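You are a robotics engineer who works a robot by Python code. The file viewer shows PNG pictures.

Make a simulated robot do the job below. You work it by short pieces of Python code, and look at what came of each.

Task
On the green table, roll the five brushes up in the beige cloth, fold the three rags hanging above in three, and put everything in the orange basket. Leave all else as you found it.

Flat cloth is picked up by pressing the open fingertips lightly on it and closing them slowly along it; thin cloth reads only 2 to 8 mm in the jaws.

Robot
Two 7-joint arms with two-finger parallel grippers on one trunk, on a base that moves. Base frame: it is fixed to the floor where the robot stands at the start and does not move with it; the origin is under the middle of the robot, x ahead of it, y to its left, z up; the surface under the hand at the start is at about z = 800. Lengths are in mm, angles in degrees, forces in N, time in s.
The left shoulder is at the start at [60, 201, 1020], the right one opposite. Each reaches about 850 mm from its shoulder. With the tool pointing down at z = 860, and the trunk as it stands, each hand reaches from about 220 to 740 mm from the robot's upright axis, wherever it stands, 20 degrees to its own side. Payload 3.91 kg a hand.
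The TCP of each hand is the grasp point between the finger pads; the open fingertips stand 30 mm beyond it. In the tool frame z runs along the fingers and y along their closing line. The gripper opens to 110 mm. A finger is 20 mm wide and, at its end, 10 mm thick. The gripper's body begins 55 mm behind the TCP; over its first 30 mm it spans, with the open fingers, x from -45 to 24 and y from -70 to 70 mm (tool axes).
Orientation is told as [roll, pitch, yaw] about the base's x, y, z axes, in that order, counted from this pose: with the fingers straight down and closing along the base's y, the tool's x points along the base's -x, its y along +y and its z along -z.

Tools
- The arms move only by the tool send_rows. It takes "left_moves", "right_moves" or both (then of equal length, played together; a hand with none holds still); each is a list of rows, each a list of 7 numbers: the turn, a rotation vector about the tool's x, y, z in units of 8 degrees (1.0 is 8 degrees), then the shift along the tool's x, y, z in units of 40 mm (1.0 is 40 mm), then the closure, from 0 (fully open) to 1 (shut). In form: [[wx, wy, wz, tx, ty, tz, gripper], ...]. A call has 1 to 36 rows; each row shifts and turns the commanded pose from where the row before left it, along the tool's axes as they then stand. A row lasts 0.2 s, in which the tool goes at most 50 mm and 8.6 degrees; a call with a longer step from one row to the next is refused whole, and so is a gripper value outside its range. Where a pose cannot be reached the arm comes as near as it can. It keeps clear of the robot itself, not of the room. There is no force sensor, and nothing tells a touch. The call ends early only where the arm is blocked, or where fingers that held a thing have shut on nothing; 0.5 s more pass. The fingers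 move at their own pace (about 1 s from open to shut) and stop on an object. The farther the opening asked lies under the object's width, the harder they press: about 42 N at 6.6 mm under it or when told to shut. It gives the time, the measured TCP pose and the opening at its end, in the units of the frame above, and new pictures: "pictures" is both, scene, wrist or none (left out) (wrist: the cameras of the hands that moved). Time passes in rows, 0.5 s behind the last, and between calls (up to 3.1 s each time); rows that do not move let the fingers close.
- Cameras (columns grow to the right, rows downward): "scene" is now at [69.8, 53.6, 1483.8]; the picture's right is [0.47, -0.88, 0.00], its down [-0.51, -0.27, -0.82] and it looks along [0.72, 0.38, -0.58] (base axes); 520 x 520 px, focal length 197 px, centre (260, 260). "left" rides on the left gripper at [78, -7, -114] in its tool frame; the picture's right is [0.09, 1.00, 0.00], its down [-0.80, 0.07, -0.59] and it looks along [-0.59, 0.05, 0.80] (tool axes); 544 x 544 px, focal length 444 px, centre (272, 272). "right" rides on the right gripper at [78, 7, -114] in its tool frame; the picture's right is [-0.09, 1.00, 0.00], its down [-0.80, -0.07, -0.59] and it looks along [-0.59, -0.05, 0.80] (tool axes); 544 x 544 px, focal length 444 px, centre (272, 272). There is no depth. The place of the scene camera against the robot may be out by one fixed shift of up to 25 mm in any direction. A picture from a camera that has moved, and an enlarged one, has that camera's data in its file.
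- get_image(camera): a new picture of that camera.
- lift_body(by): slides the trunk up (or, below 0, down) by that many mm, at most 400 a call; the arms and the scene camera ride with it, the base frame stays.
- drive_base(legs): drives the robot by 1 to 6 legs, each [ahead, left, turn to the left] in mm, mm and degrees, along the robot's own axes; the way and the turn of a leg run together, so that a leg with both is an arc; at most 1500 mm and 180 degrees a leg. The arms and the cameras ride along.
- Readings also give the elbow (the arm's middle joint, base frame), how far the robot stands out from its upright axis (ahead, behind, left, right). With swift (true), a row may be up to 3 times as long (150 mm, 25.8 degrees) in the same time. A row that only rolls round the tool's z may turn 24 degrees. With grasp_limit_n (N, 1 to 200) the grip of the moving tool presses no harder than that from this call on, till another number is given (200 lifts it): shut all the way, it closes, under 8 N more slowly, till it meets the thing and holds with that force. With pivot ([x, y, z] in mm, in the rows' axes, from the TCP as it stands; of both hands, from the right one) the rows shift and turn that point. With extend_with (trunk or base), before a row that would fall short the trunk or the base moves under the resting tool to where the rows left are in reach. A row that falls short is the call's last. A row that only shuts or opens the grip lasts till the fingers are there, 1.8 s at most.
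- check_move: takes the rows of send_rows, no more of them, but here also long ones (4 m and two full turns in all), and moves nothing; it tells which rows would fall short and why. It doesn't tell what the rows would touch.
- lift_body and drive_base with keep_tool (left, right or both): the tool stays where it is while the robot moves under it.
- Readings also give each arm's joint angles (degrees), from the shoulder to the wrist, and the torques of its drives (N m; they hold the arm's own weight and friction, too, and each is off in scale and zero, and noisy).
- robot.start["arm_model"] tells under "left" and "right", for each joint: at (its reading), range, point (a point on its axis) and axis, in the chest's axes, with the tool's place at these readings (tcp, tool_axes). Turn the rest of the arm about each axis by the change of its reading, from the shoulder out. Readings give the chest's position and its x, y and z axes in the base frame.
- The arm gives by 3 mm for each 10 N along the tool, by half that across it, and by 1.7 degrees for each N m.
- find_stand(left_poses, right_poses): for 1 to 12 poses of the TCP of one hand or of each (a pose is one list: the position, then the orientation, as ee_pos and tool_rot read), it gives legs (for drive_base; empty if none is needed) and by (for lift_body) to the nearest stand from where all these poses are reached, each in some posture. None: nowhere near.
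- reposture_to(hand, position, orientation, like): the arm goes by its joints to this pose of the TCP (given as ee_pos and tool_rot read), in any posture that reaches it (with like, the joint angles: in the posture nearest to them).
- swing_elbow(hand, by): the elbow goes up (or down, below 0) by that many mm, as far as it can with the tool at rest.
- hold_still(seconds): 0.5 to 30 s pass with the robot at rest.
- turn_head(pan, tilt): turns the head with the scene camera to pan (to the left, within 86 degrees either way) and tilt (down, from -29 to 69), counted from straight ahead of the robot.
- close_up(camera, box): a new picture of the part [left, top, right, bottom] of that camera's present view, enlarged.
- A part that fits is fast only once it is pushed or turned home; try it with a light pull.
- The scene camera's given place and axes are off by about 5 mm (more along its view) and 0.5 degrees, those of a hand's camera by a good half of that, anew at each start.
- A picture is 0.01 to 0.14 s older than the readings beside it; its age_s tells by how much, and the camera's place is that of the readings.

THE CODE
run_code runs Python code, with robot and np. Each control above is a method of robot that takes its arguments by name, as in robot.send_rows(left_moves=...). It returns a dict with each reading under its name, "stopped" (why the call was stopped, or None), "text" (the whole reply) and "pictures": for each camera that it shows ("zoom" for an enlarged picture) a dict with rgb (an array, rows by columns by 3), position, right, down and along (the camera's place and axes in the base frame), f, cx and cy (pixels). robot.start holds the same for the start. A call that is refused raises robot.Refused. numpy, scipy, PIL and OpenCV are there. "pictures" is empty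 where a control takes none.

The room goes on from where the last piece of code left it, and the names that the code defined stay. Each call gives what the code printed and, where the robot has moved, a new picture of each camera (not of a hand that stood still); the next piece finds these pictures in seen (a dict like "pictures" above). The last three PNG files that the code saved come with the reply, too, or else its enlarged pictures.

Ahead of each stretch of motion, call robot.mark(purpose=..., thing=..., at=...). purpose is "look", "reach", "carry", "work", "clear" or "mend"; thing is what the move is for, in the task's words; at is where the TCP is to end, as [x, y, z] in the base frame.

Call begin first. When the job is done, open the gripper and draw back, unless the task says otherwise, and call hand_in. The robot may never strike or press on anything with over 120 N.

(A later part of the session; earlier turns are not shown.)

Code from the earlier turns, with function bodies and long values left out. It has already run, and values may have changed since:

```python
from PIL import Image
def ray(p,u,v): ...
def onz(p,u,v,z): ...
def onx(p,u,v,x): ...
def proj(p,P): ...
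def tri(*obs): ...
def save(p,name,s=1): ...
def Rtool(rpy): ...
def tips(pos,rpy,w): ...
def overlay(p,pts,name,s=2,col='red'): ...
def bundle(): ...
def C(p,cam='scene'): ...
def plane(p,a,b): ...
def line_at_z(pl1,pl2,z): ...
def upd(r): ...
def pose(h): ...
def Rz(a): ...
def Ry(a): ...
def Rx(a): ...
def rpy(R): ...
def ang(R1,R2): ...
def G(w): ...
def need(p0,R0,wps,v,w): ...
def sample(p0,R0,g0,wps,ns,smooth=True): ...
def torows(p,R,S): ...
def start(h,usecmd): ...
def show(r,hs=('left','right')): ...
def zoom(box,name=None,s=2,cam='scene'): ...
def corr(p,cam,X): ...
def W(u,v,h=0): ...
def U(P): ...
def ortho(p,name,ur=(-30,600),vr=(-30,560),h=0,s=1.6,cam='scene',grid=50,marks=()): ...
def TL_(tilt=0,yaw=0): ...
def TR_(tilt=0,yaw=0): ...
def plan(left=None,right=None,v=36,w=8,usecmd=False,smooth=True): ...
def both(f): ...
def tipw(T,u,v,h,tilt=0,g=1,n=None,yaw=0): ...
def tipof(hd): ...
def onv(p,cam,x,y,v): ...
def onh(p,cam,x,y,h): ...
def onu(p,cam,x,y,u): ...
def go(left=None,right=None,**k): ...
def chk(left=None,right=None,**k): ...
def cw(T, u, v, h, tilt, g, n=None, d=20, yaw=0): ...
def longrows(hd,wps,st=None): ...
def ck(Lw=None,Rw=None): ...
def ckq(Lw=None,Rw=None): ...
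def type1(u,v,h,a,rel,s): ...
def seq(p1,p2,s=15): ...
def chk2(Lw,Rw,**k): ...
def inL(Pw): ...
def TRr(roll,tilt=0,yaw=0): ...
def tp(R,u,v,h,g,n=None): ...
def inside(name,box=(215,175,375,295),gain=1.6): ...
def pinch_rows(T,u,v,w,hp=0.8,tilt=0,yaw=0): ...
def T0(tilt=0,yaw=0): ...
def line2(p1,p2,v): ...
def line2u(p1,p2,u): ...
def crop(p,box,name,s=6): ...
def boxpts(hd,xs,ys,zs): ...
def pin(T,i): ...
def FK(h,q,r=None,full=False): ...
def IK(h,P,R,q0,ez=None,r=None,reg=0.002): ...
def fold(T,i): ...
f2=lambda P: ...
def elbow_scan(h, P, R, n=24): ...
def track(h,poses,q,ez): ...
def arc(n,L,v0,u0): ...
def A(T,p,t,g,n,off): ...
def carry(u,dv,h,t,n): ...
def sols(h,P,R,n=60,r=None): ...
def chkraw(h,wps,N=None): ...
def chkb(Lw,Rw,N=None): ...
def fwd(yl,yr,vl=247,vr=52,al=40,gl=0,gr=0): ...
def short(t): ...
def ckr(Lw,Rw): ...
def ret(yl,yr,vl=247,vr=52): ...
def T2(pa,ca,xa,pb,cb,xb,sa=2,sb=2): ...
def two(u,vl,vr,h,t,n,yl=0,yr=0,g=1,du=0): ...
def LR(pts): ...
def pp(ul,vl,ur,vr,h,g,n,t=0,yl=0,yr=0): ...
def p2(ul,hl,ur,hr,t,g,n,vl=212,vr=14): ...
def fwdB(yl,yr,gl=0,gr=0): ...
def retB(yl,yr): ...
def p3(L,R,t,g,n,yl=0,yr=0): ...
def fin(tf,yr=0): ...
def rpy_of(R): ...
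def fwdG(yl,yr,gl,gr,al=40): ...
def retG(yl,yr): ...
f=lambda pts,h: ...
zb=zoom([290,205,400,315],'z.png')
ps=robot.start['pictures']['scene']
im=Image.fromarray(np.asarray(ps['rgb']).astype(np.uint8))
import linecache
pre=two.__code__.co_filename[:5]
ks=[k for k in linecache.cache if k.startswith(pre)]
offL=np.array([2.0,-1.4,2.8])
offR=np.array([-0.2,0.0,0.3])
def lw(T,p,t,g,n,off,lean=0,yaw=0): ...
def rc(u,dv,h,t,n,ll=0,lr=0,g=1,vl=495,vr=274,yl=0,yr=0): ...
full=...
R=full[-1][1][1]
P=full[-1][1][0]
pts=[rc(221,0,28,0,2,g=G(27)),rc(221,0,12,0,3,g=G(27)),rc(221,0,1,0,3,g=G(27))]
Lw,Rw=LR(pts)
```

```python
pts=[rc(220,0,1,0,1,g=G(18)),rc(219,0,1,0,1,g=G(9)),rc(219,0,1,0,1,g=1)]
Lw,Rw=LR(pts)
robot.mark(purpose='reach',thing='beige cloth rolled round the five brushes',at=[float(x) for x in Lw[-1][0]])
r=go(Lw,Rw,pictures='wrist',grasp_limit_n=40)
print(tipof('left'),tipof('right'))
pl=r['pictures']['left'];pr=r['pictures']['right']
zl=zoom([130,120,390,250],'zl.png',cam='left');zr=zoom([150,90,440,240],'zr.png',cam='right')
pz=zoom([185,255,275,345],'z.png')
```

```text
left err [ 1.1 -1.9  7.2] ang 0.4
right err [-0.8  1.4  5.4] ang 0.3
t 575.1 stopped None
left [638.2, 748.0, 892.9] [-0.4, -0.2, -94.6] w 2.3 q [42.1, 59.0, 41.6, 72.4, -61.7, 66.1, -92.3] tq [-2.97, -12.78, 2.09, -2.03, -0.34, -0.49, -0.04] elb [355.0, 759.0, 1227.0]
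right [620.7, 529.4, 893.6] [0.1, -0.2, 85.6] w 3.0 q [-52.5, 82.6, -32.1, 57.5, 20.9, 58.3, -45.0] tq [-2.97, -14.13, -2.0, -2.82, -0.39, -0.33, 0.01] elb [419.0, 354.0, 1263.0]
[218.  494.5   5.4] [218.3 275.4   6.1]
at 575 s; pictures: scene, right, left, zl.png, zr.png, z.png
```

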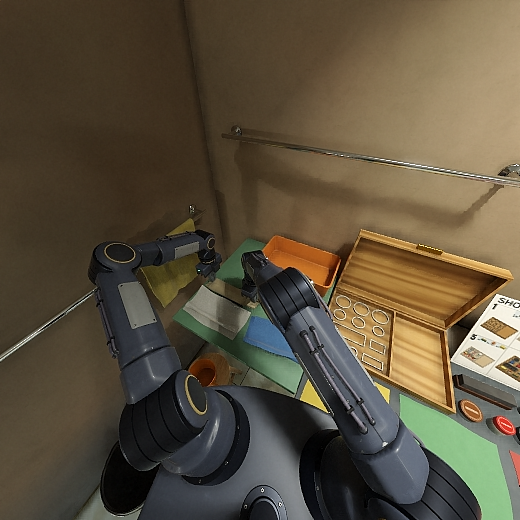

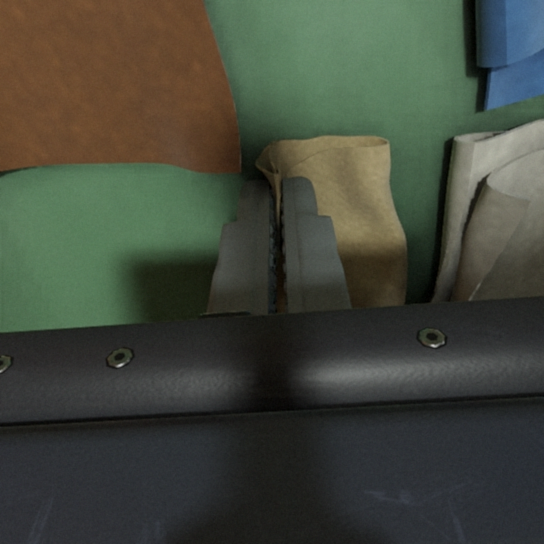

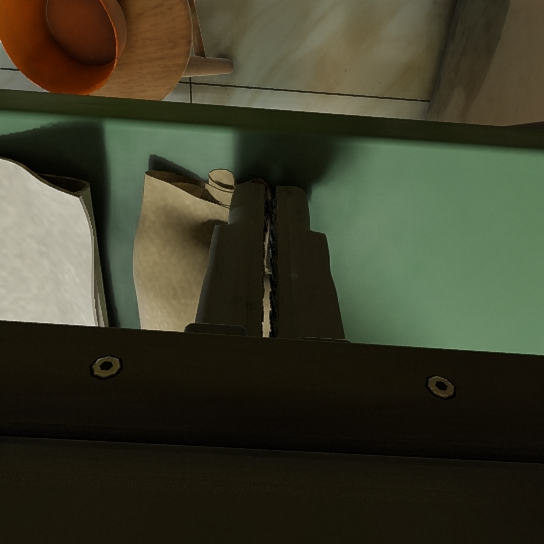

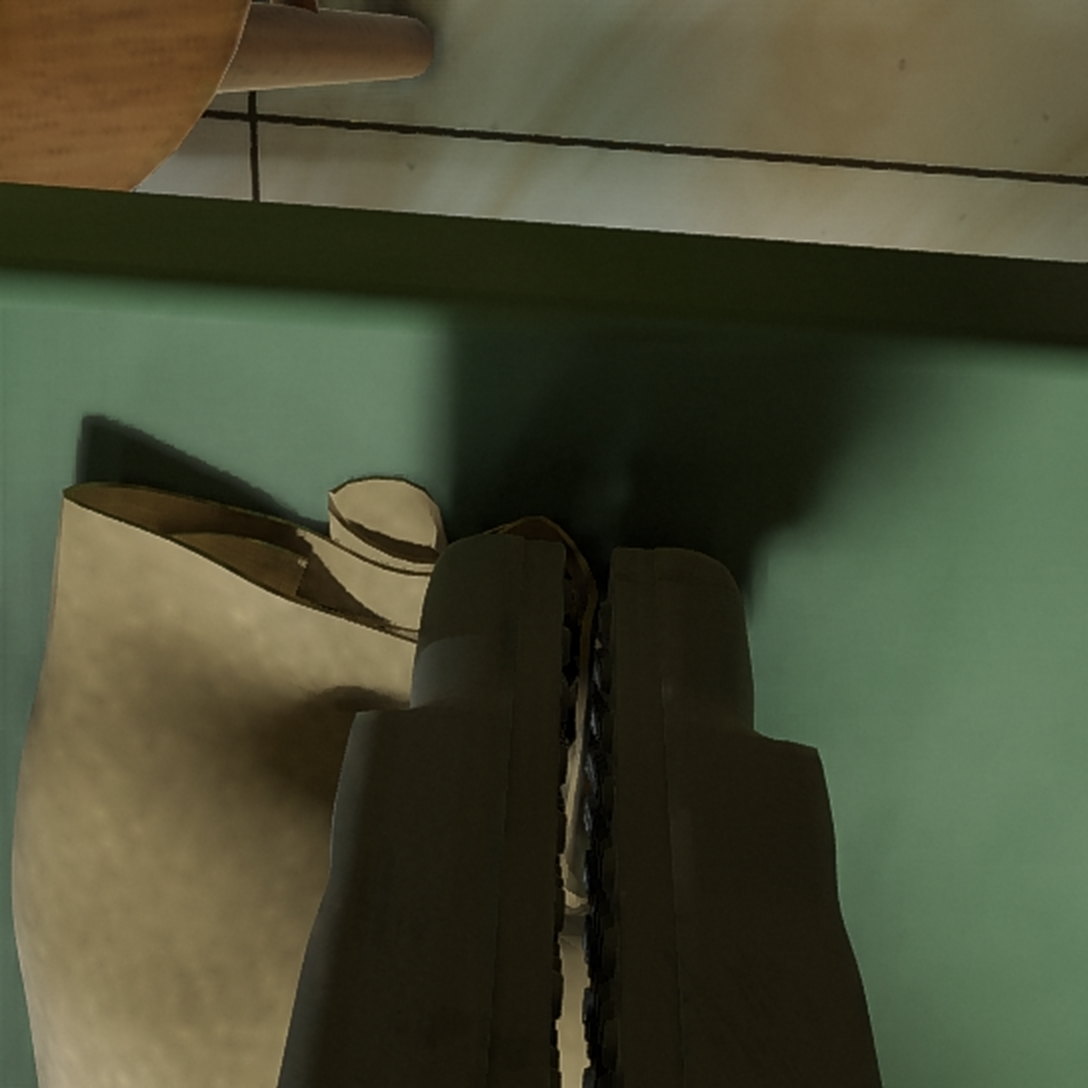

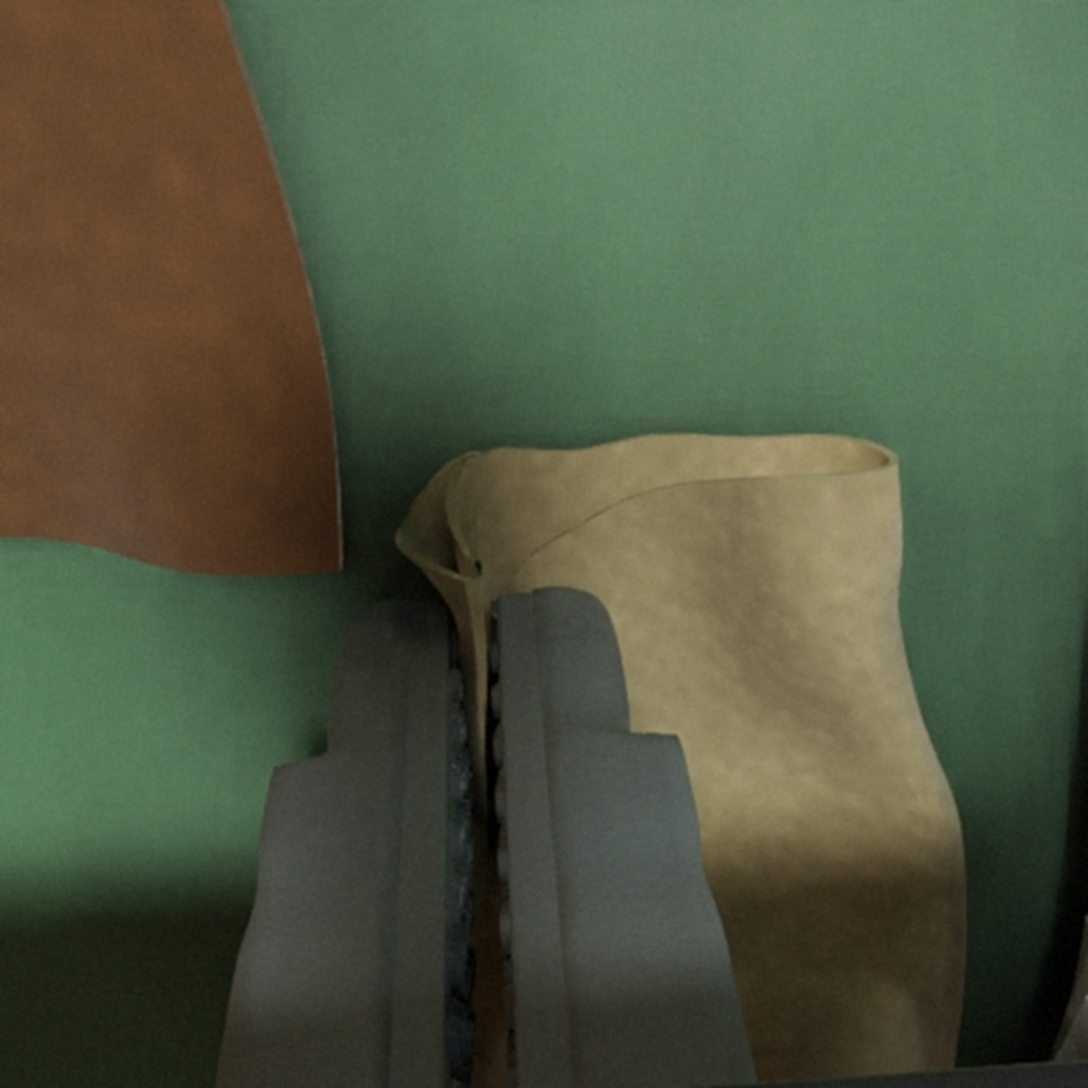

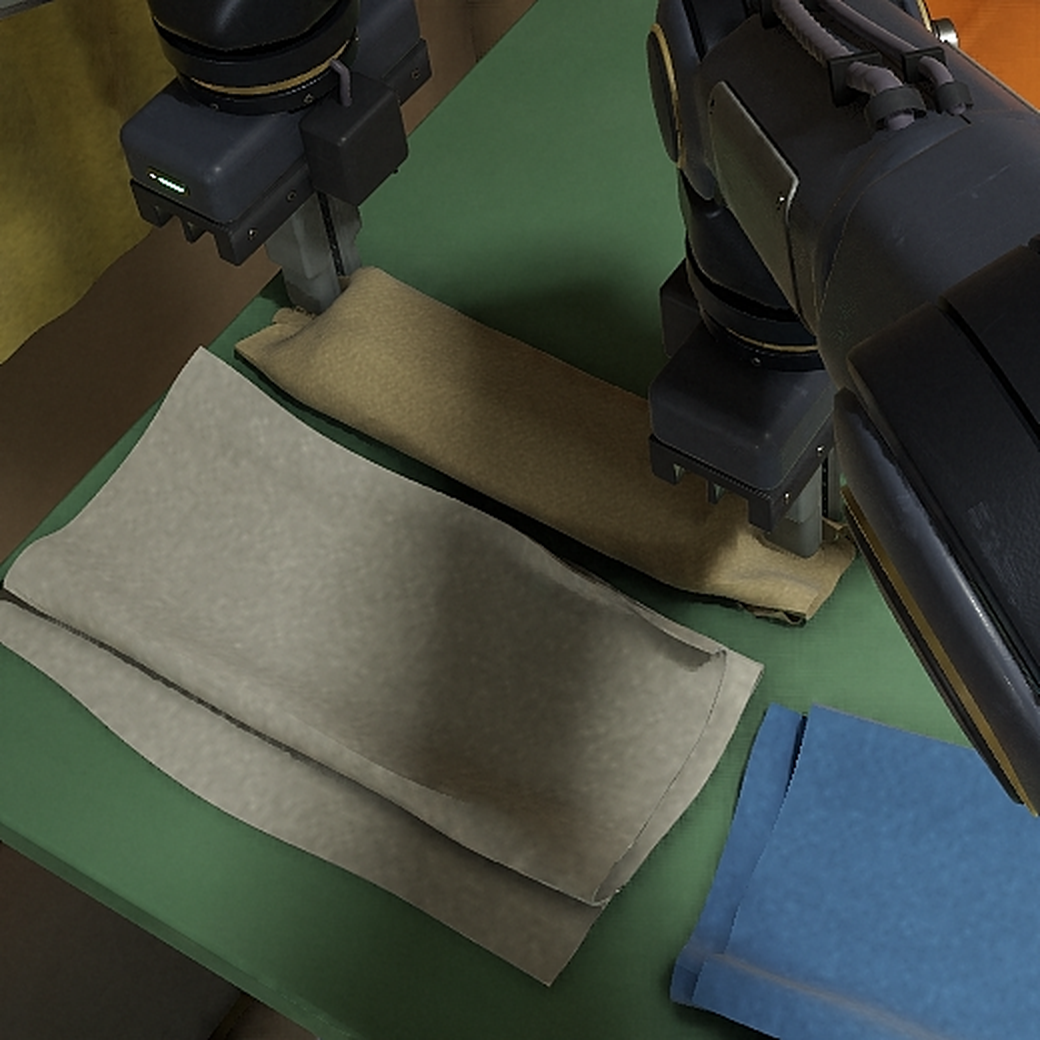

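```python
pts=[rc(218,0,14,0,3),rc(215,0,40,0,4)]
Lw,Rw=LR(pts)
robot.mark(purpose='carry',thing='beige cloth rolled round the five brushes',at=[float(x) for x in full[-1][0][0]])
r=go(Lw,Rw,pictures='wrist')
print(tipof('left'),tipof('right'))
pl=r['pictures']['left'];pr=r['pictures']['right']
zl=zoom([110,90,410,270],'zl.png',cam='left');zr=zoom([140,70,440,270],'zr.png',cam='right')
pz=zoom([185,255,275,345],'z.png')
```

```text
left err [ 1.4 -1.4  2. ] ang 0.4
right err [0.1 0.1 1. ] ang 0.2
t 577.0 stopped None
left [634.5, 748.8, 926.7] [-0.4, -0.1, -94.6] w 2.3 q [42.3, 54.7, 42.7, 74.2, -59.3, 68.3, -92.7] tq [-5.22, -17.0, 4.59, -3.83, -0.04, 0.04, -0.06] elb [344.0, 756.0, 1250.0]
right [617.6, 528.5, 928.2] [-0.1, 0.0, 85.6] w 2.8 q [-54.2, 78.5, -32.4, 59.3, 19.6, 60.8, -44.3] tq [-4.51, -19.11, -2.03, -6.45, -0.06, 0.18, -0.02] elb [410.0, 346.0, 1286.0]
[214.3 495.   39.2] [215.4 274.2  40.7]
at 577 s; pictures: scene, right, left, zl.png, zr.png, z.png
```

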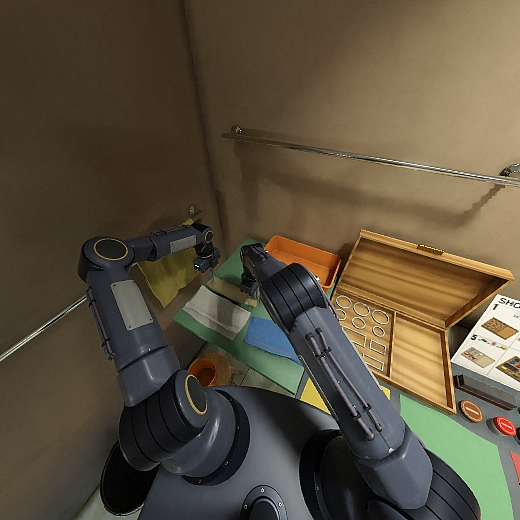

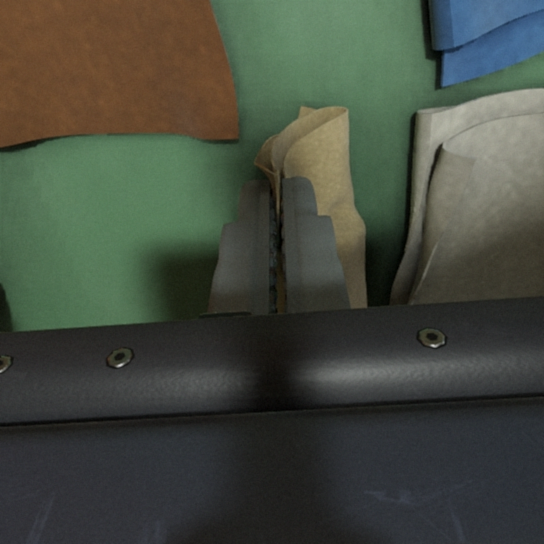

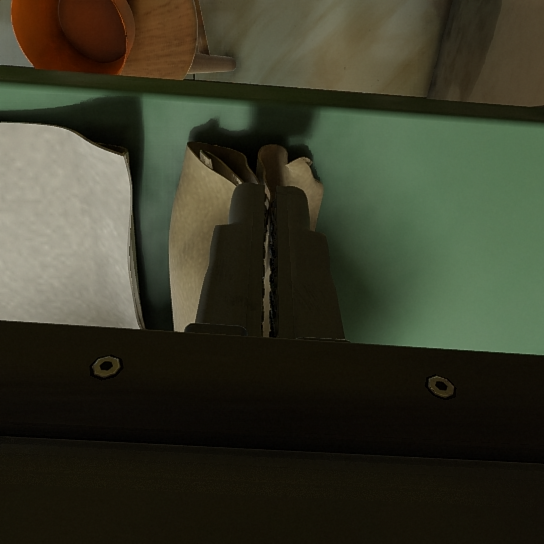

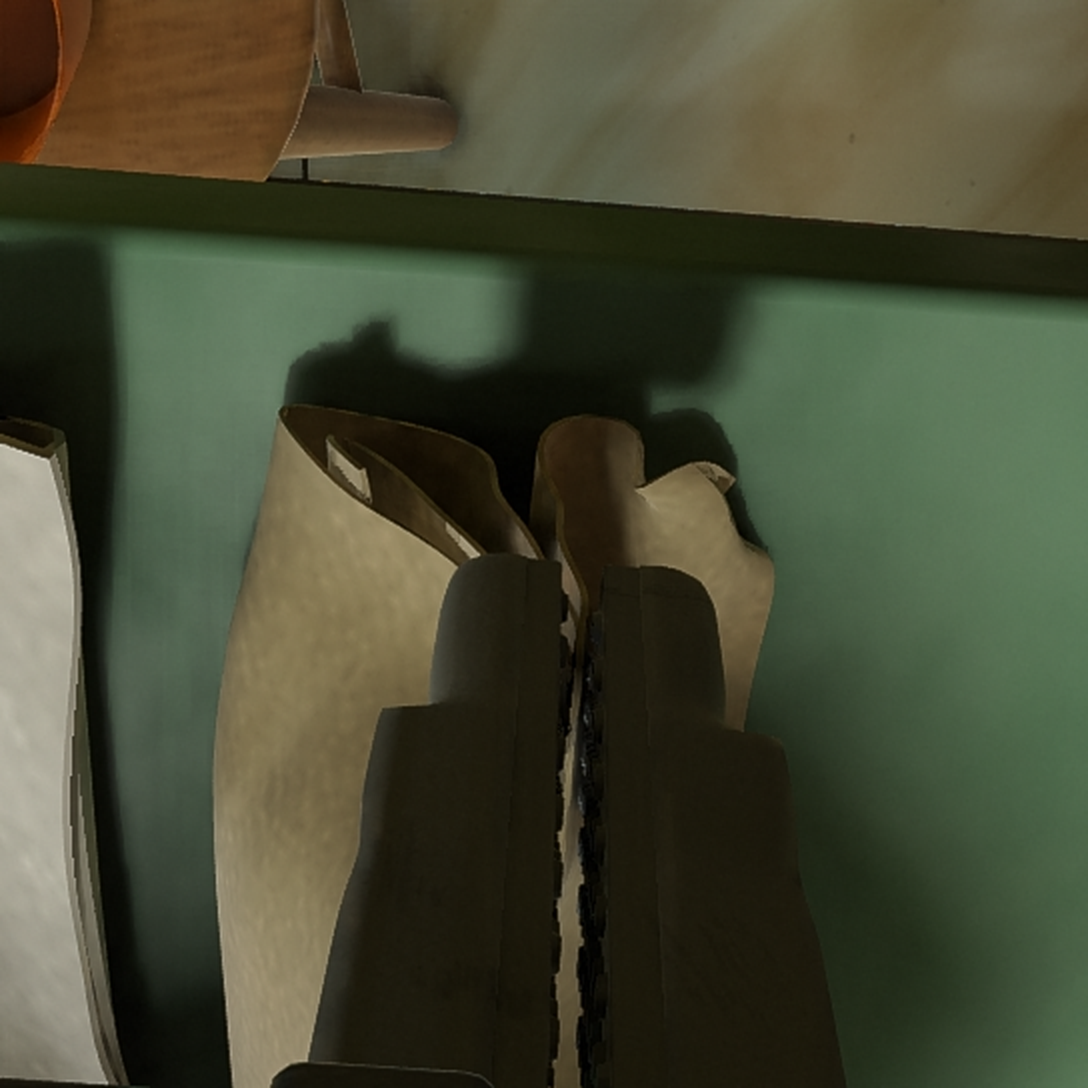

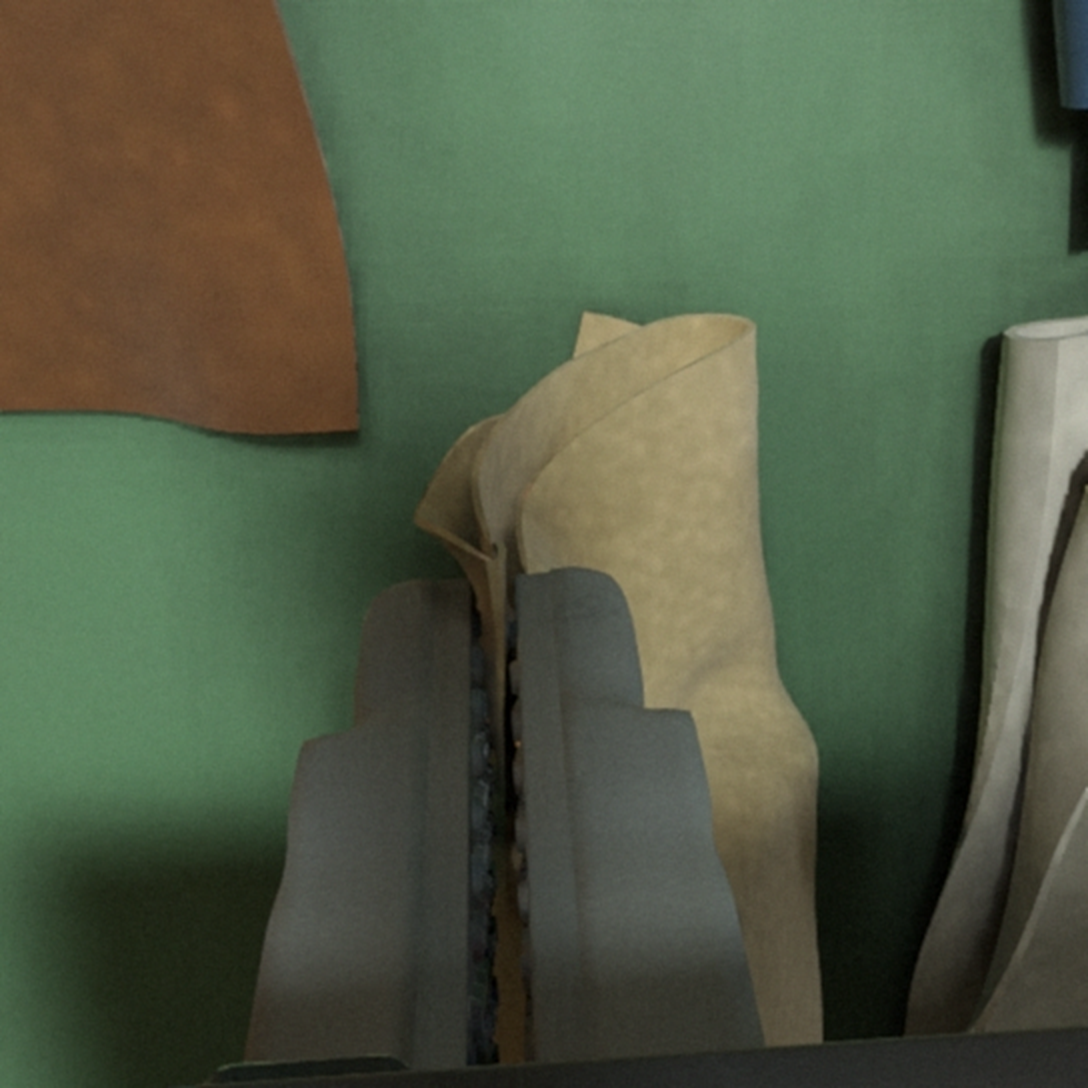

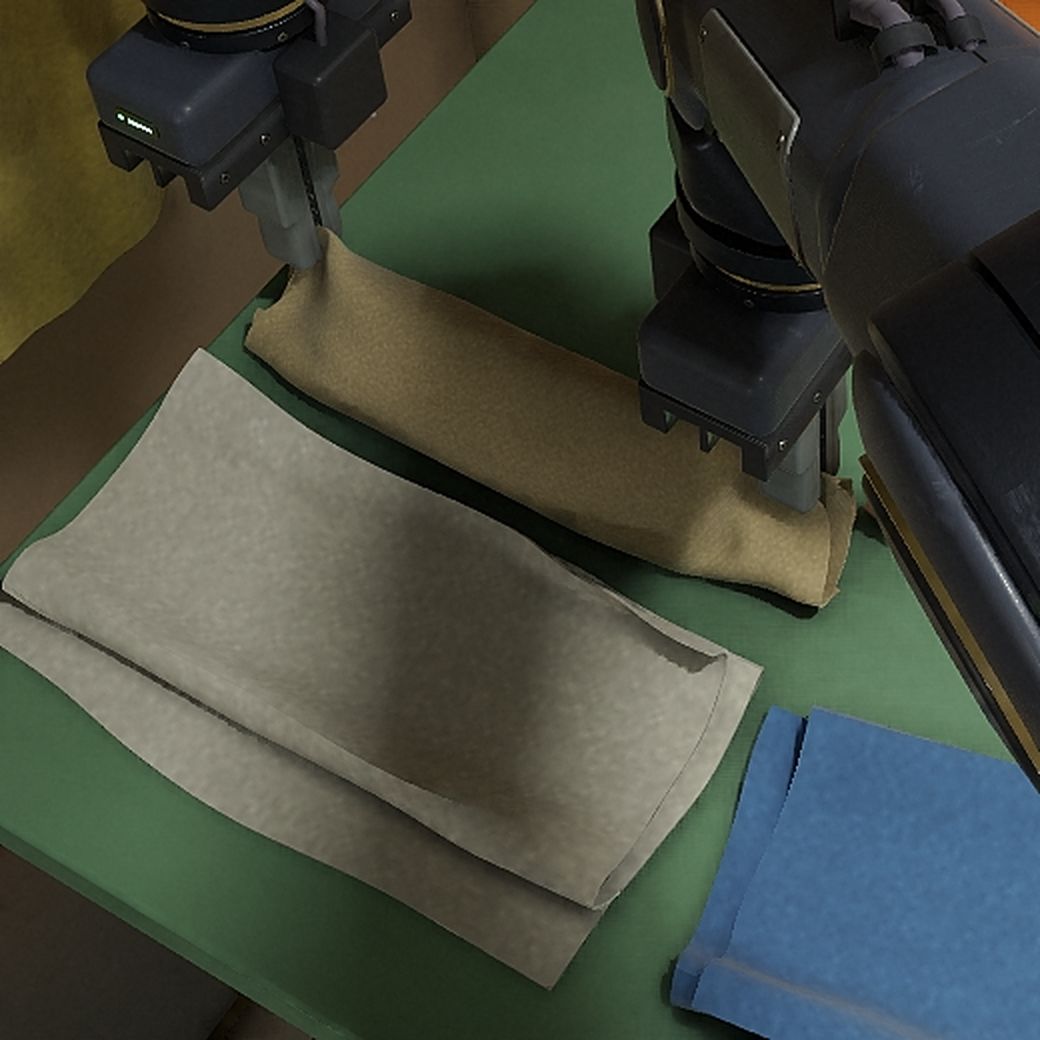

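```python
pts=[rc(212,0,57,0,3),rc(211,0,78,0,4)]
Lw,Rw=LR(pts)
r=go(Lw,Rw,pictures='wrist')
print(tipof('left'),tipof('right'))
pl=r['pictures']['left'];pr=r['pictures']['right']
zl=zoom([110,50,410,270],'zl.png',cam='left');zr=zoom([140,40,440,270],'zr.png',cam='right')
pz=zoom([185,255,275,345],'z.png')
```

```text
left err [ 1.9 -1.2  2.5] ang 0.4
right err [0.6 0.1 0.5] ang 0.2
t 578.8 stopped None
left [631.0, 749.3, 965.2] [-0.4, -0.1, -94.6] w 2.3 q [42.7, 51.0, 45.3, 74.5, -57.5, 72.1, -93.4] tq [-5.18, -17.24, 5.02, -4.18, -0.01, 0.04, -0.08] elb [334.0, 753.0, 1270.0]
right [614.1, 528.8, 965.7] [-0.1, 0.0, 85.6] w 2.8 q [-56.1, 75.2, -34.2, 59.4, 20.1, 64.6, -44.3] tq [-4.75, -19.41, -2.06, -6.02, -0.09, 0.19, -0.05] elb [400.0, 340.0, 1305.0]
[210.7 495.3  77.7] [211.8 274.2  78.2]
at 579 s; pictures: scene, right, left, zl.png, zr.png, z.png
```

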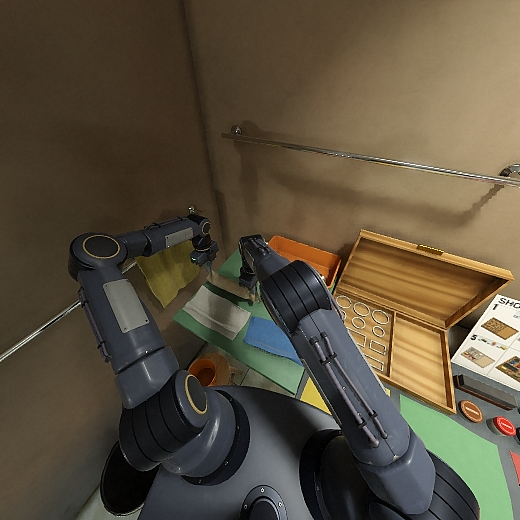

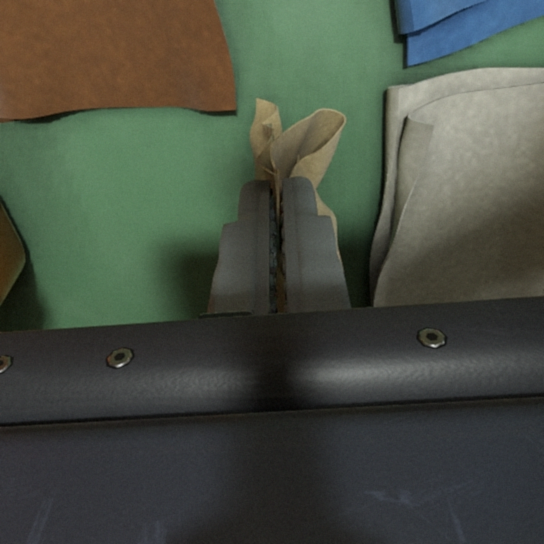

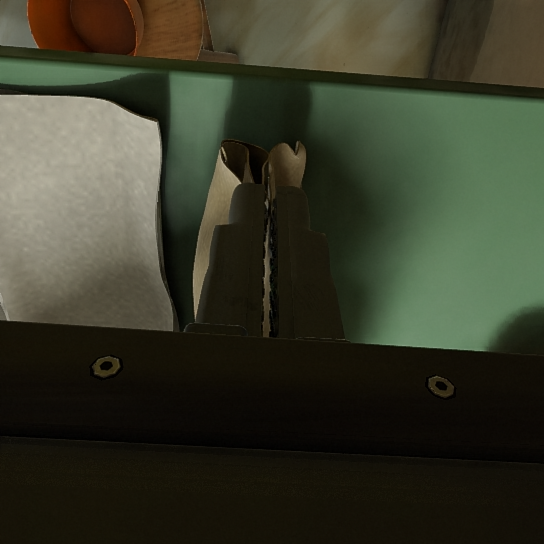

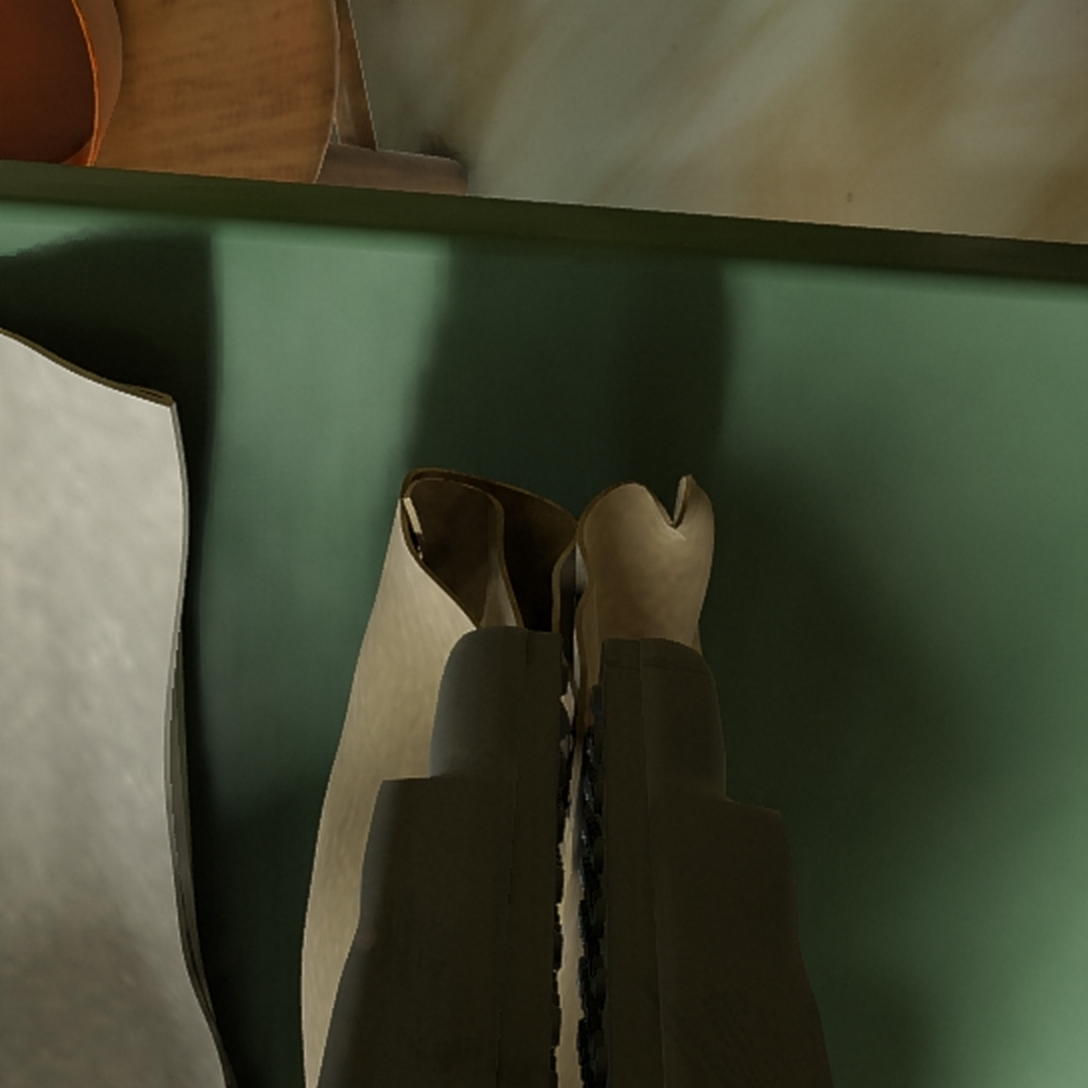

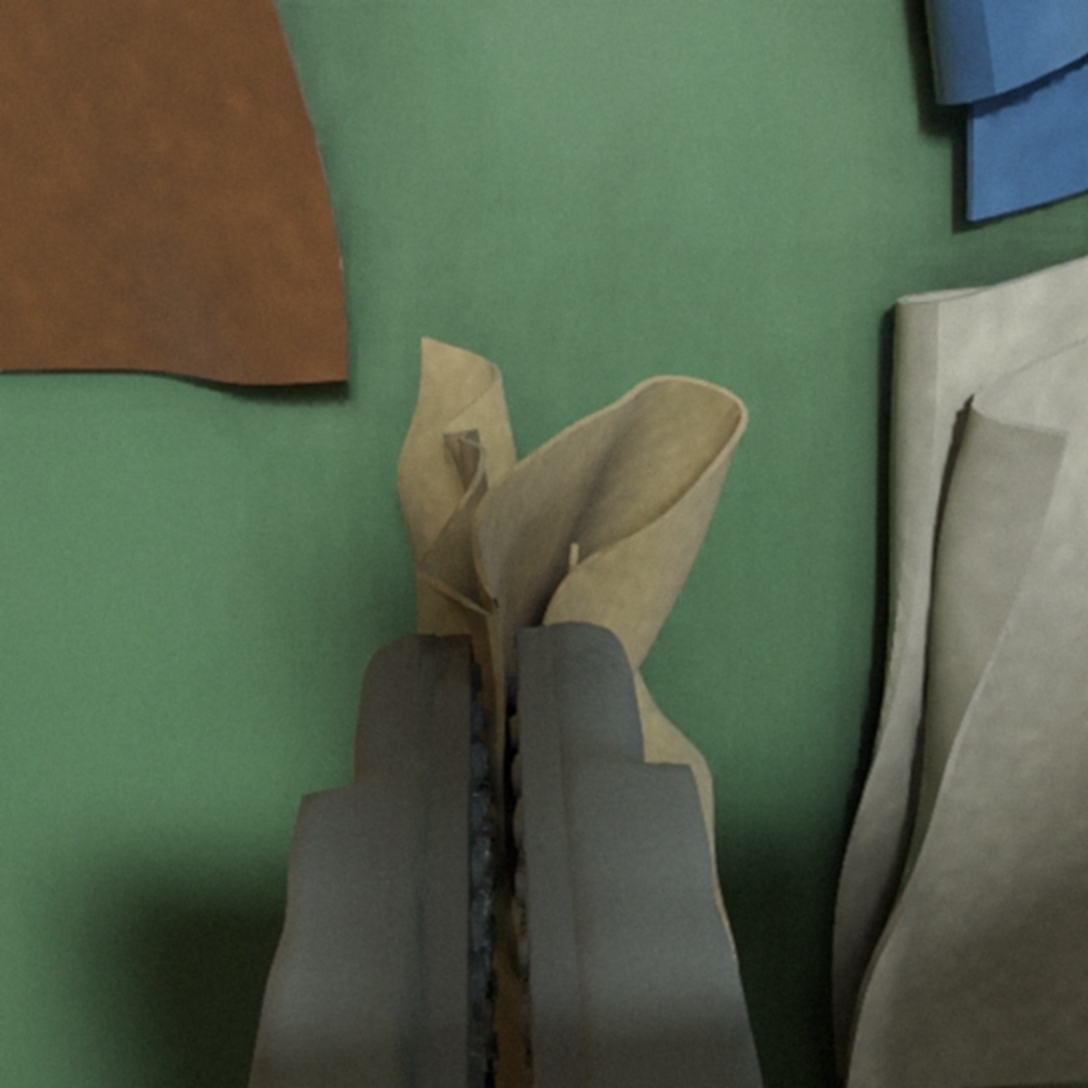

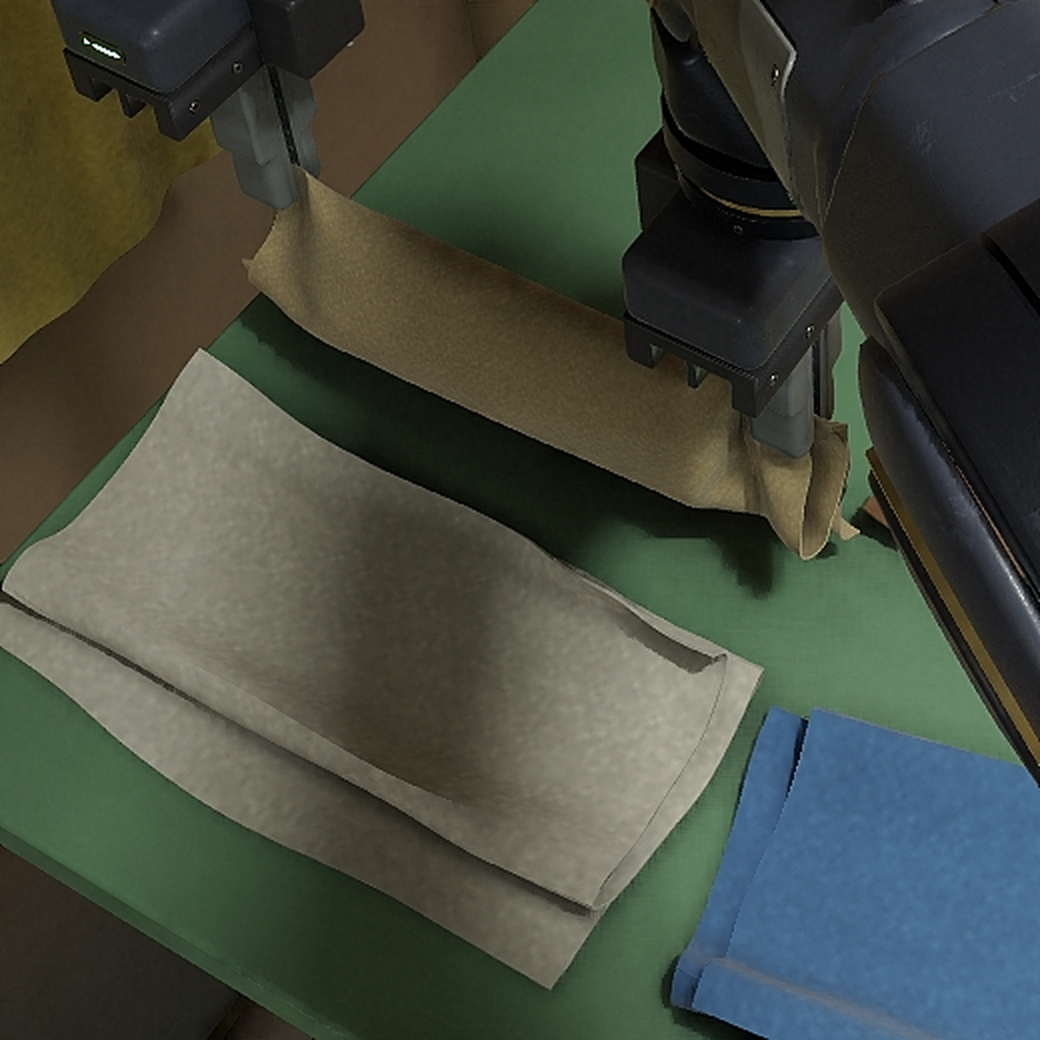

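```python
pts=[rc(215,-14,88,0,2),rc(240,-95,135,-2,5),rc(300,-170,174,-7,5,0,2),rc(385,-190,181,-13,4,0,4),rc(446,-192,160,-17,4,0,4),rc(460,-192,84,-20,5,0,4)]
land=[rc(463,-192,70,-21,2,0,4),rc(474,-192,57,-23,2,0,4),rc(508,-192,39,-31,3,0,4),rc(542,-192,20,-39,4,0,4)]
Lw,Rw=LR(pts)
print(ckr(*LR(pts+land)))
if chk2(Lw,Rw):
    r=go(Lw,Rw,pictures='wrist')
    print(tipof('left'),tipof('right'))
    pl=r['pictures']['left'];pr=r['pictures']['right']
    save(pl,'l.png',2); save(pr,'r.png',2)
    pz=zoom([235,205,355,325],'z.png')
```

```text
(36, 'every row is in reach')
25 every row is in reach
left err [ 2.  -1.7  1. ] ang 0.4
right err [-0.5 -0.4 -0.2] ang 0.2
t 584.6 stopped None
left [853.7, 538.3, 967.9] [19.6, 0.0, -94.5] w 2.3 q [9.2, 71.8, 42.0, 46.3, -64.7, 61.5, -78.2] tq [-7.17, -19.3, 4.22, -4.22, -0.09, -0.36, -0.07] elb [484.0, 622.0, 1213.0]
right [835.8, 319.8, 969.1] [-20.2, 3.8, 83.9] w 2.8 q [-35.8, 71.1, -44.0, 60.0, 10.3, 47.1, -62.2] tq [-5.95, -18.85, -2.8, -6.74, -0.27, -0.24, -0.06] elb [491.0, 269.0, 1298.0]
[459.9 302.9  82.1] [459.8  81.5  83.5]
at 585 s; pictures: scene, right, left, l.png, r.png, z.png
```

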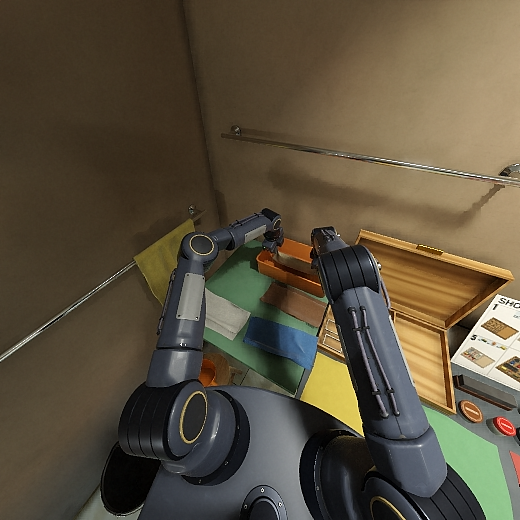

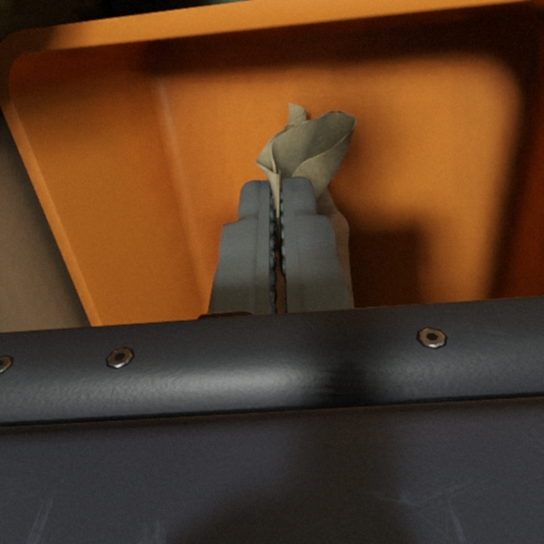

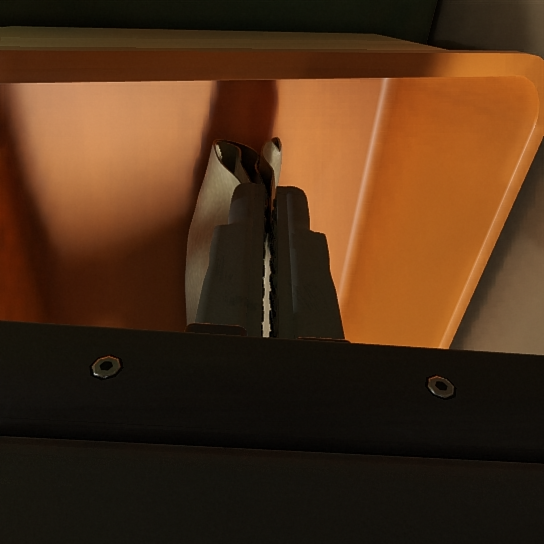

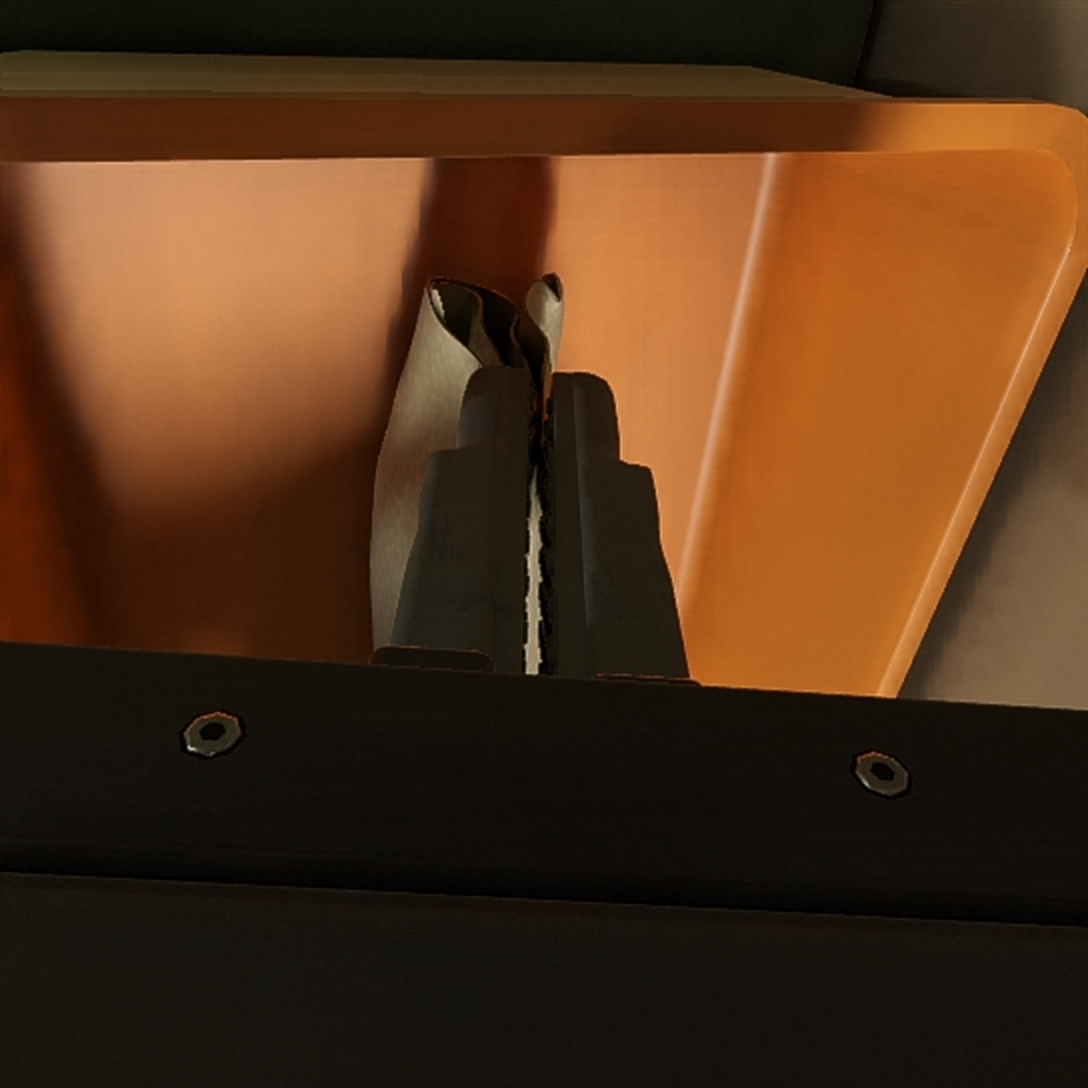

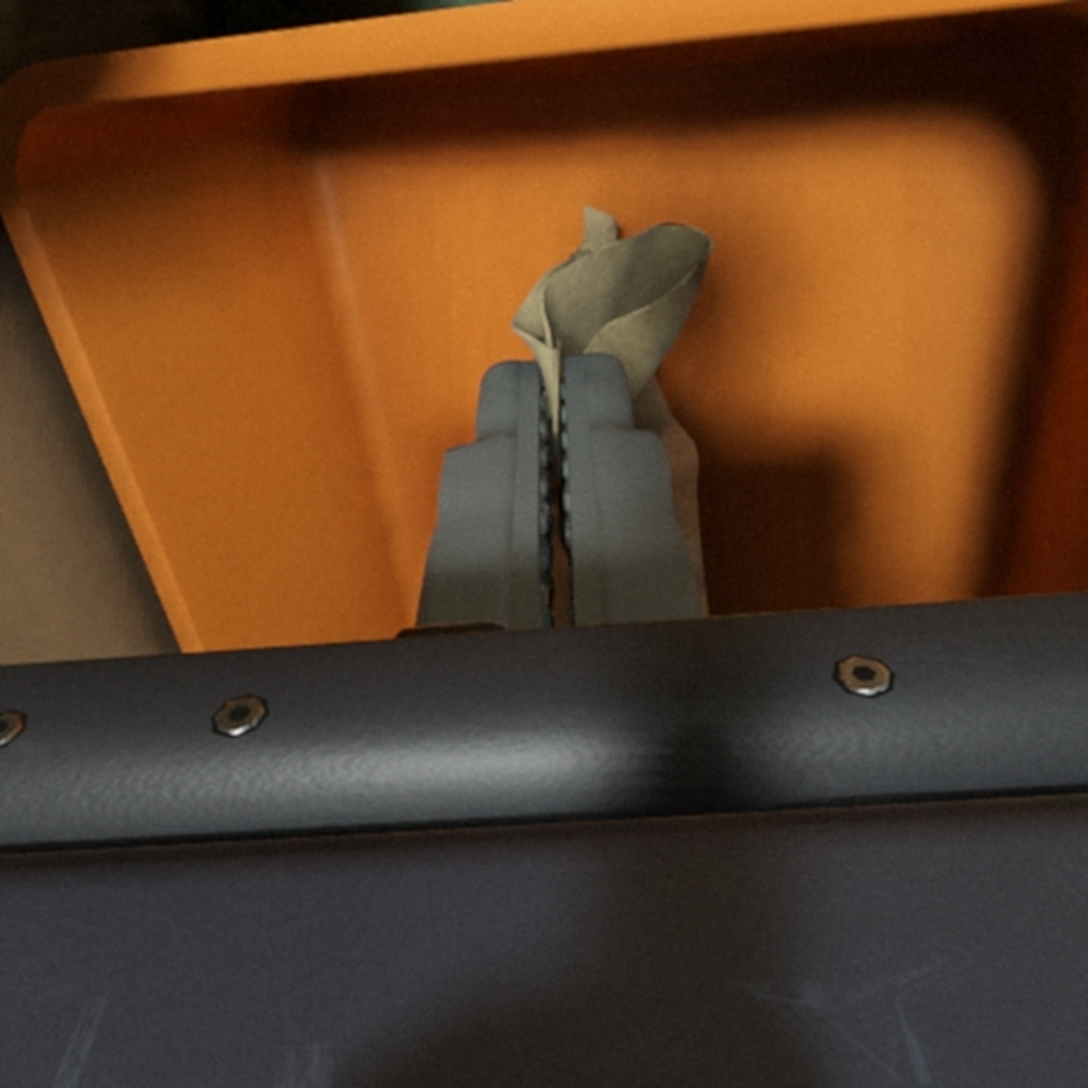

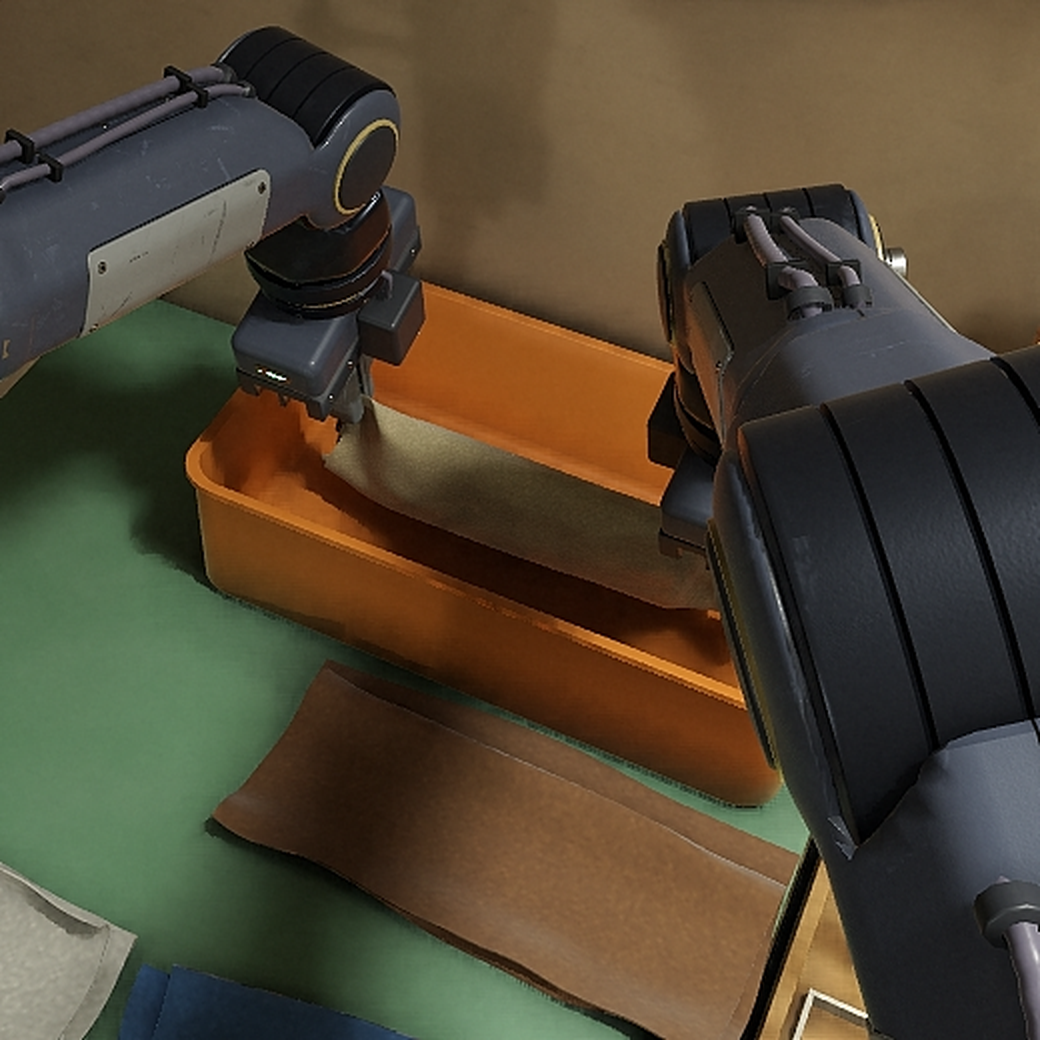

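```python
fl=lambda pts,h: [np.round(onh(pl,'left',x/2,y/2,h)[:2]).tolist() for x,y in pts]
fr=lambda pts,h: [np.round(onh(pr,'right',x/2,y/2,h)[:2]).tolist() for x,y in pts]
print('L floor far',fl([(772,155),(687,590)],4),'rim far in',fl([(1070,250),(880,690)],90),'rim left in',fl([(10,162),(900,152)],90))
print('R floor far',fr([(322,180),(410,590)],4),'rim far in',fr([(20,210),(200,650)],90),'rim right in',fr([(100,102),(1000,8)],90))
```

```text
L floor far [[548.0, 329.0], [554.0, 184.0]] rim far in [[558.0, 334.0], [559.0, 219.0]] rim left in [[390.0, 348.0], [513.0, 350.0]]
R floor far [[553.0, 56.0], [553.0, 192.0]] rim far in [[563.0, 44.0], [560.0, 152.0]] rim right in [[535.0, 27.0], [398.0, 24.0]]
at 585 s; pictures: none, as the robot has not moved
```

```python
offL=np.array([2.0,-1.5,1.2]); offR=np.array([-0.3,-0.3,-0.1])
land=[rc(461,-192,70,-21,2,0,4),rc(471,-192,58,-23,2,0,4),rc(504,-192,40,-31,3,0,4),rc(537,-192,20,-38,4,0,4)]
Lw,Rw=LR(land)
if chk2(Lw,Rw):
    robot.mark(purpose='carry',thing='beige cloth rolled round the five brushes',at=[float(x) for x in Lw[-1][0]])
    r=go(Lw,Rw,pictures='wrist')
    print(tipof('left'),tipof('right'))
    pl=r['pictures']['left'];pr=r['pictures']['right']
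    save(pl,'l.png',2); save(pr,'r.png',2)
    pz=zoom([245,215,345,315],'z.png')
```

```text
11 every row is in reach
left err [ 1.8 -1.3  0.8] ang 0.3
right err [0.2 0.1 0.4] ang 0.2
t 587.4 stopped None
left [922.1, 533.3, 900.7] [37.7, 0.1, -94.6] w 2.3 q [9.7, 83.2, 40.5, 39.0, -72.6, 37.1, -77.1] tq [-7.06, -19.85, 3.18, -3.44, -0.23, -0.71, 0.02] elb [501.0, 608.0, 1149.0]
right [905.2, 315.1, 901.6] [-38.1, 3.0, 82.8] w 2.8 q [-32.6, 85.0, -50.5, 54.4, 8.5, 26.1, -52.3] tq [-5.97, -19.43, -3.63, -5.1, -0.27, -0.49, -0.08] elb [511.0, 295.0, 1221.0]
[536.8 303.4  19.5] [537.5  82.4  20.5]
at 588 s; pictures: scene, right, left, l.png, r.png, z.png
```

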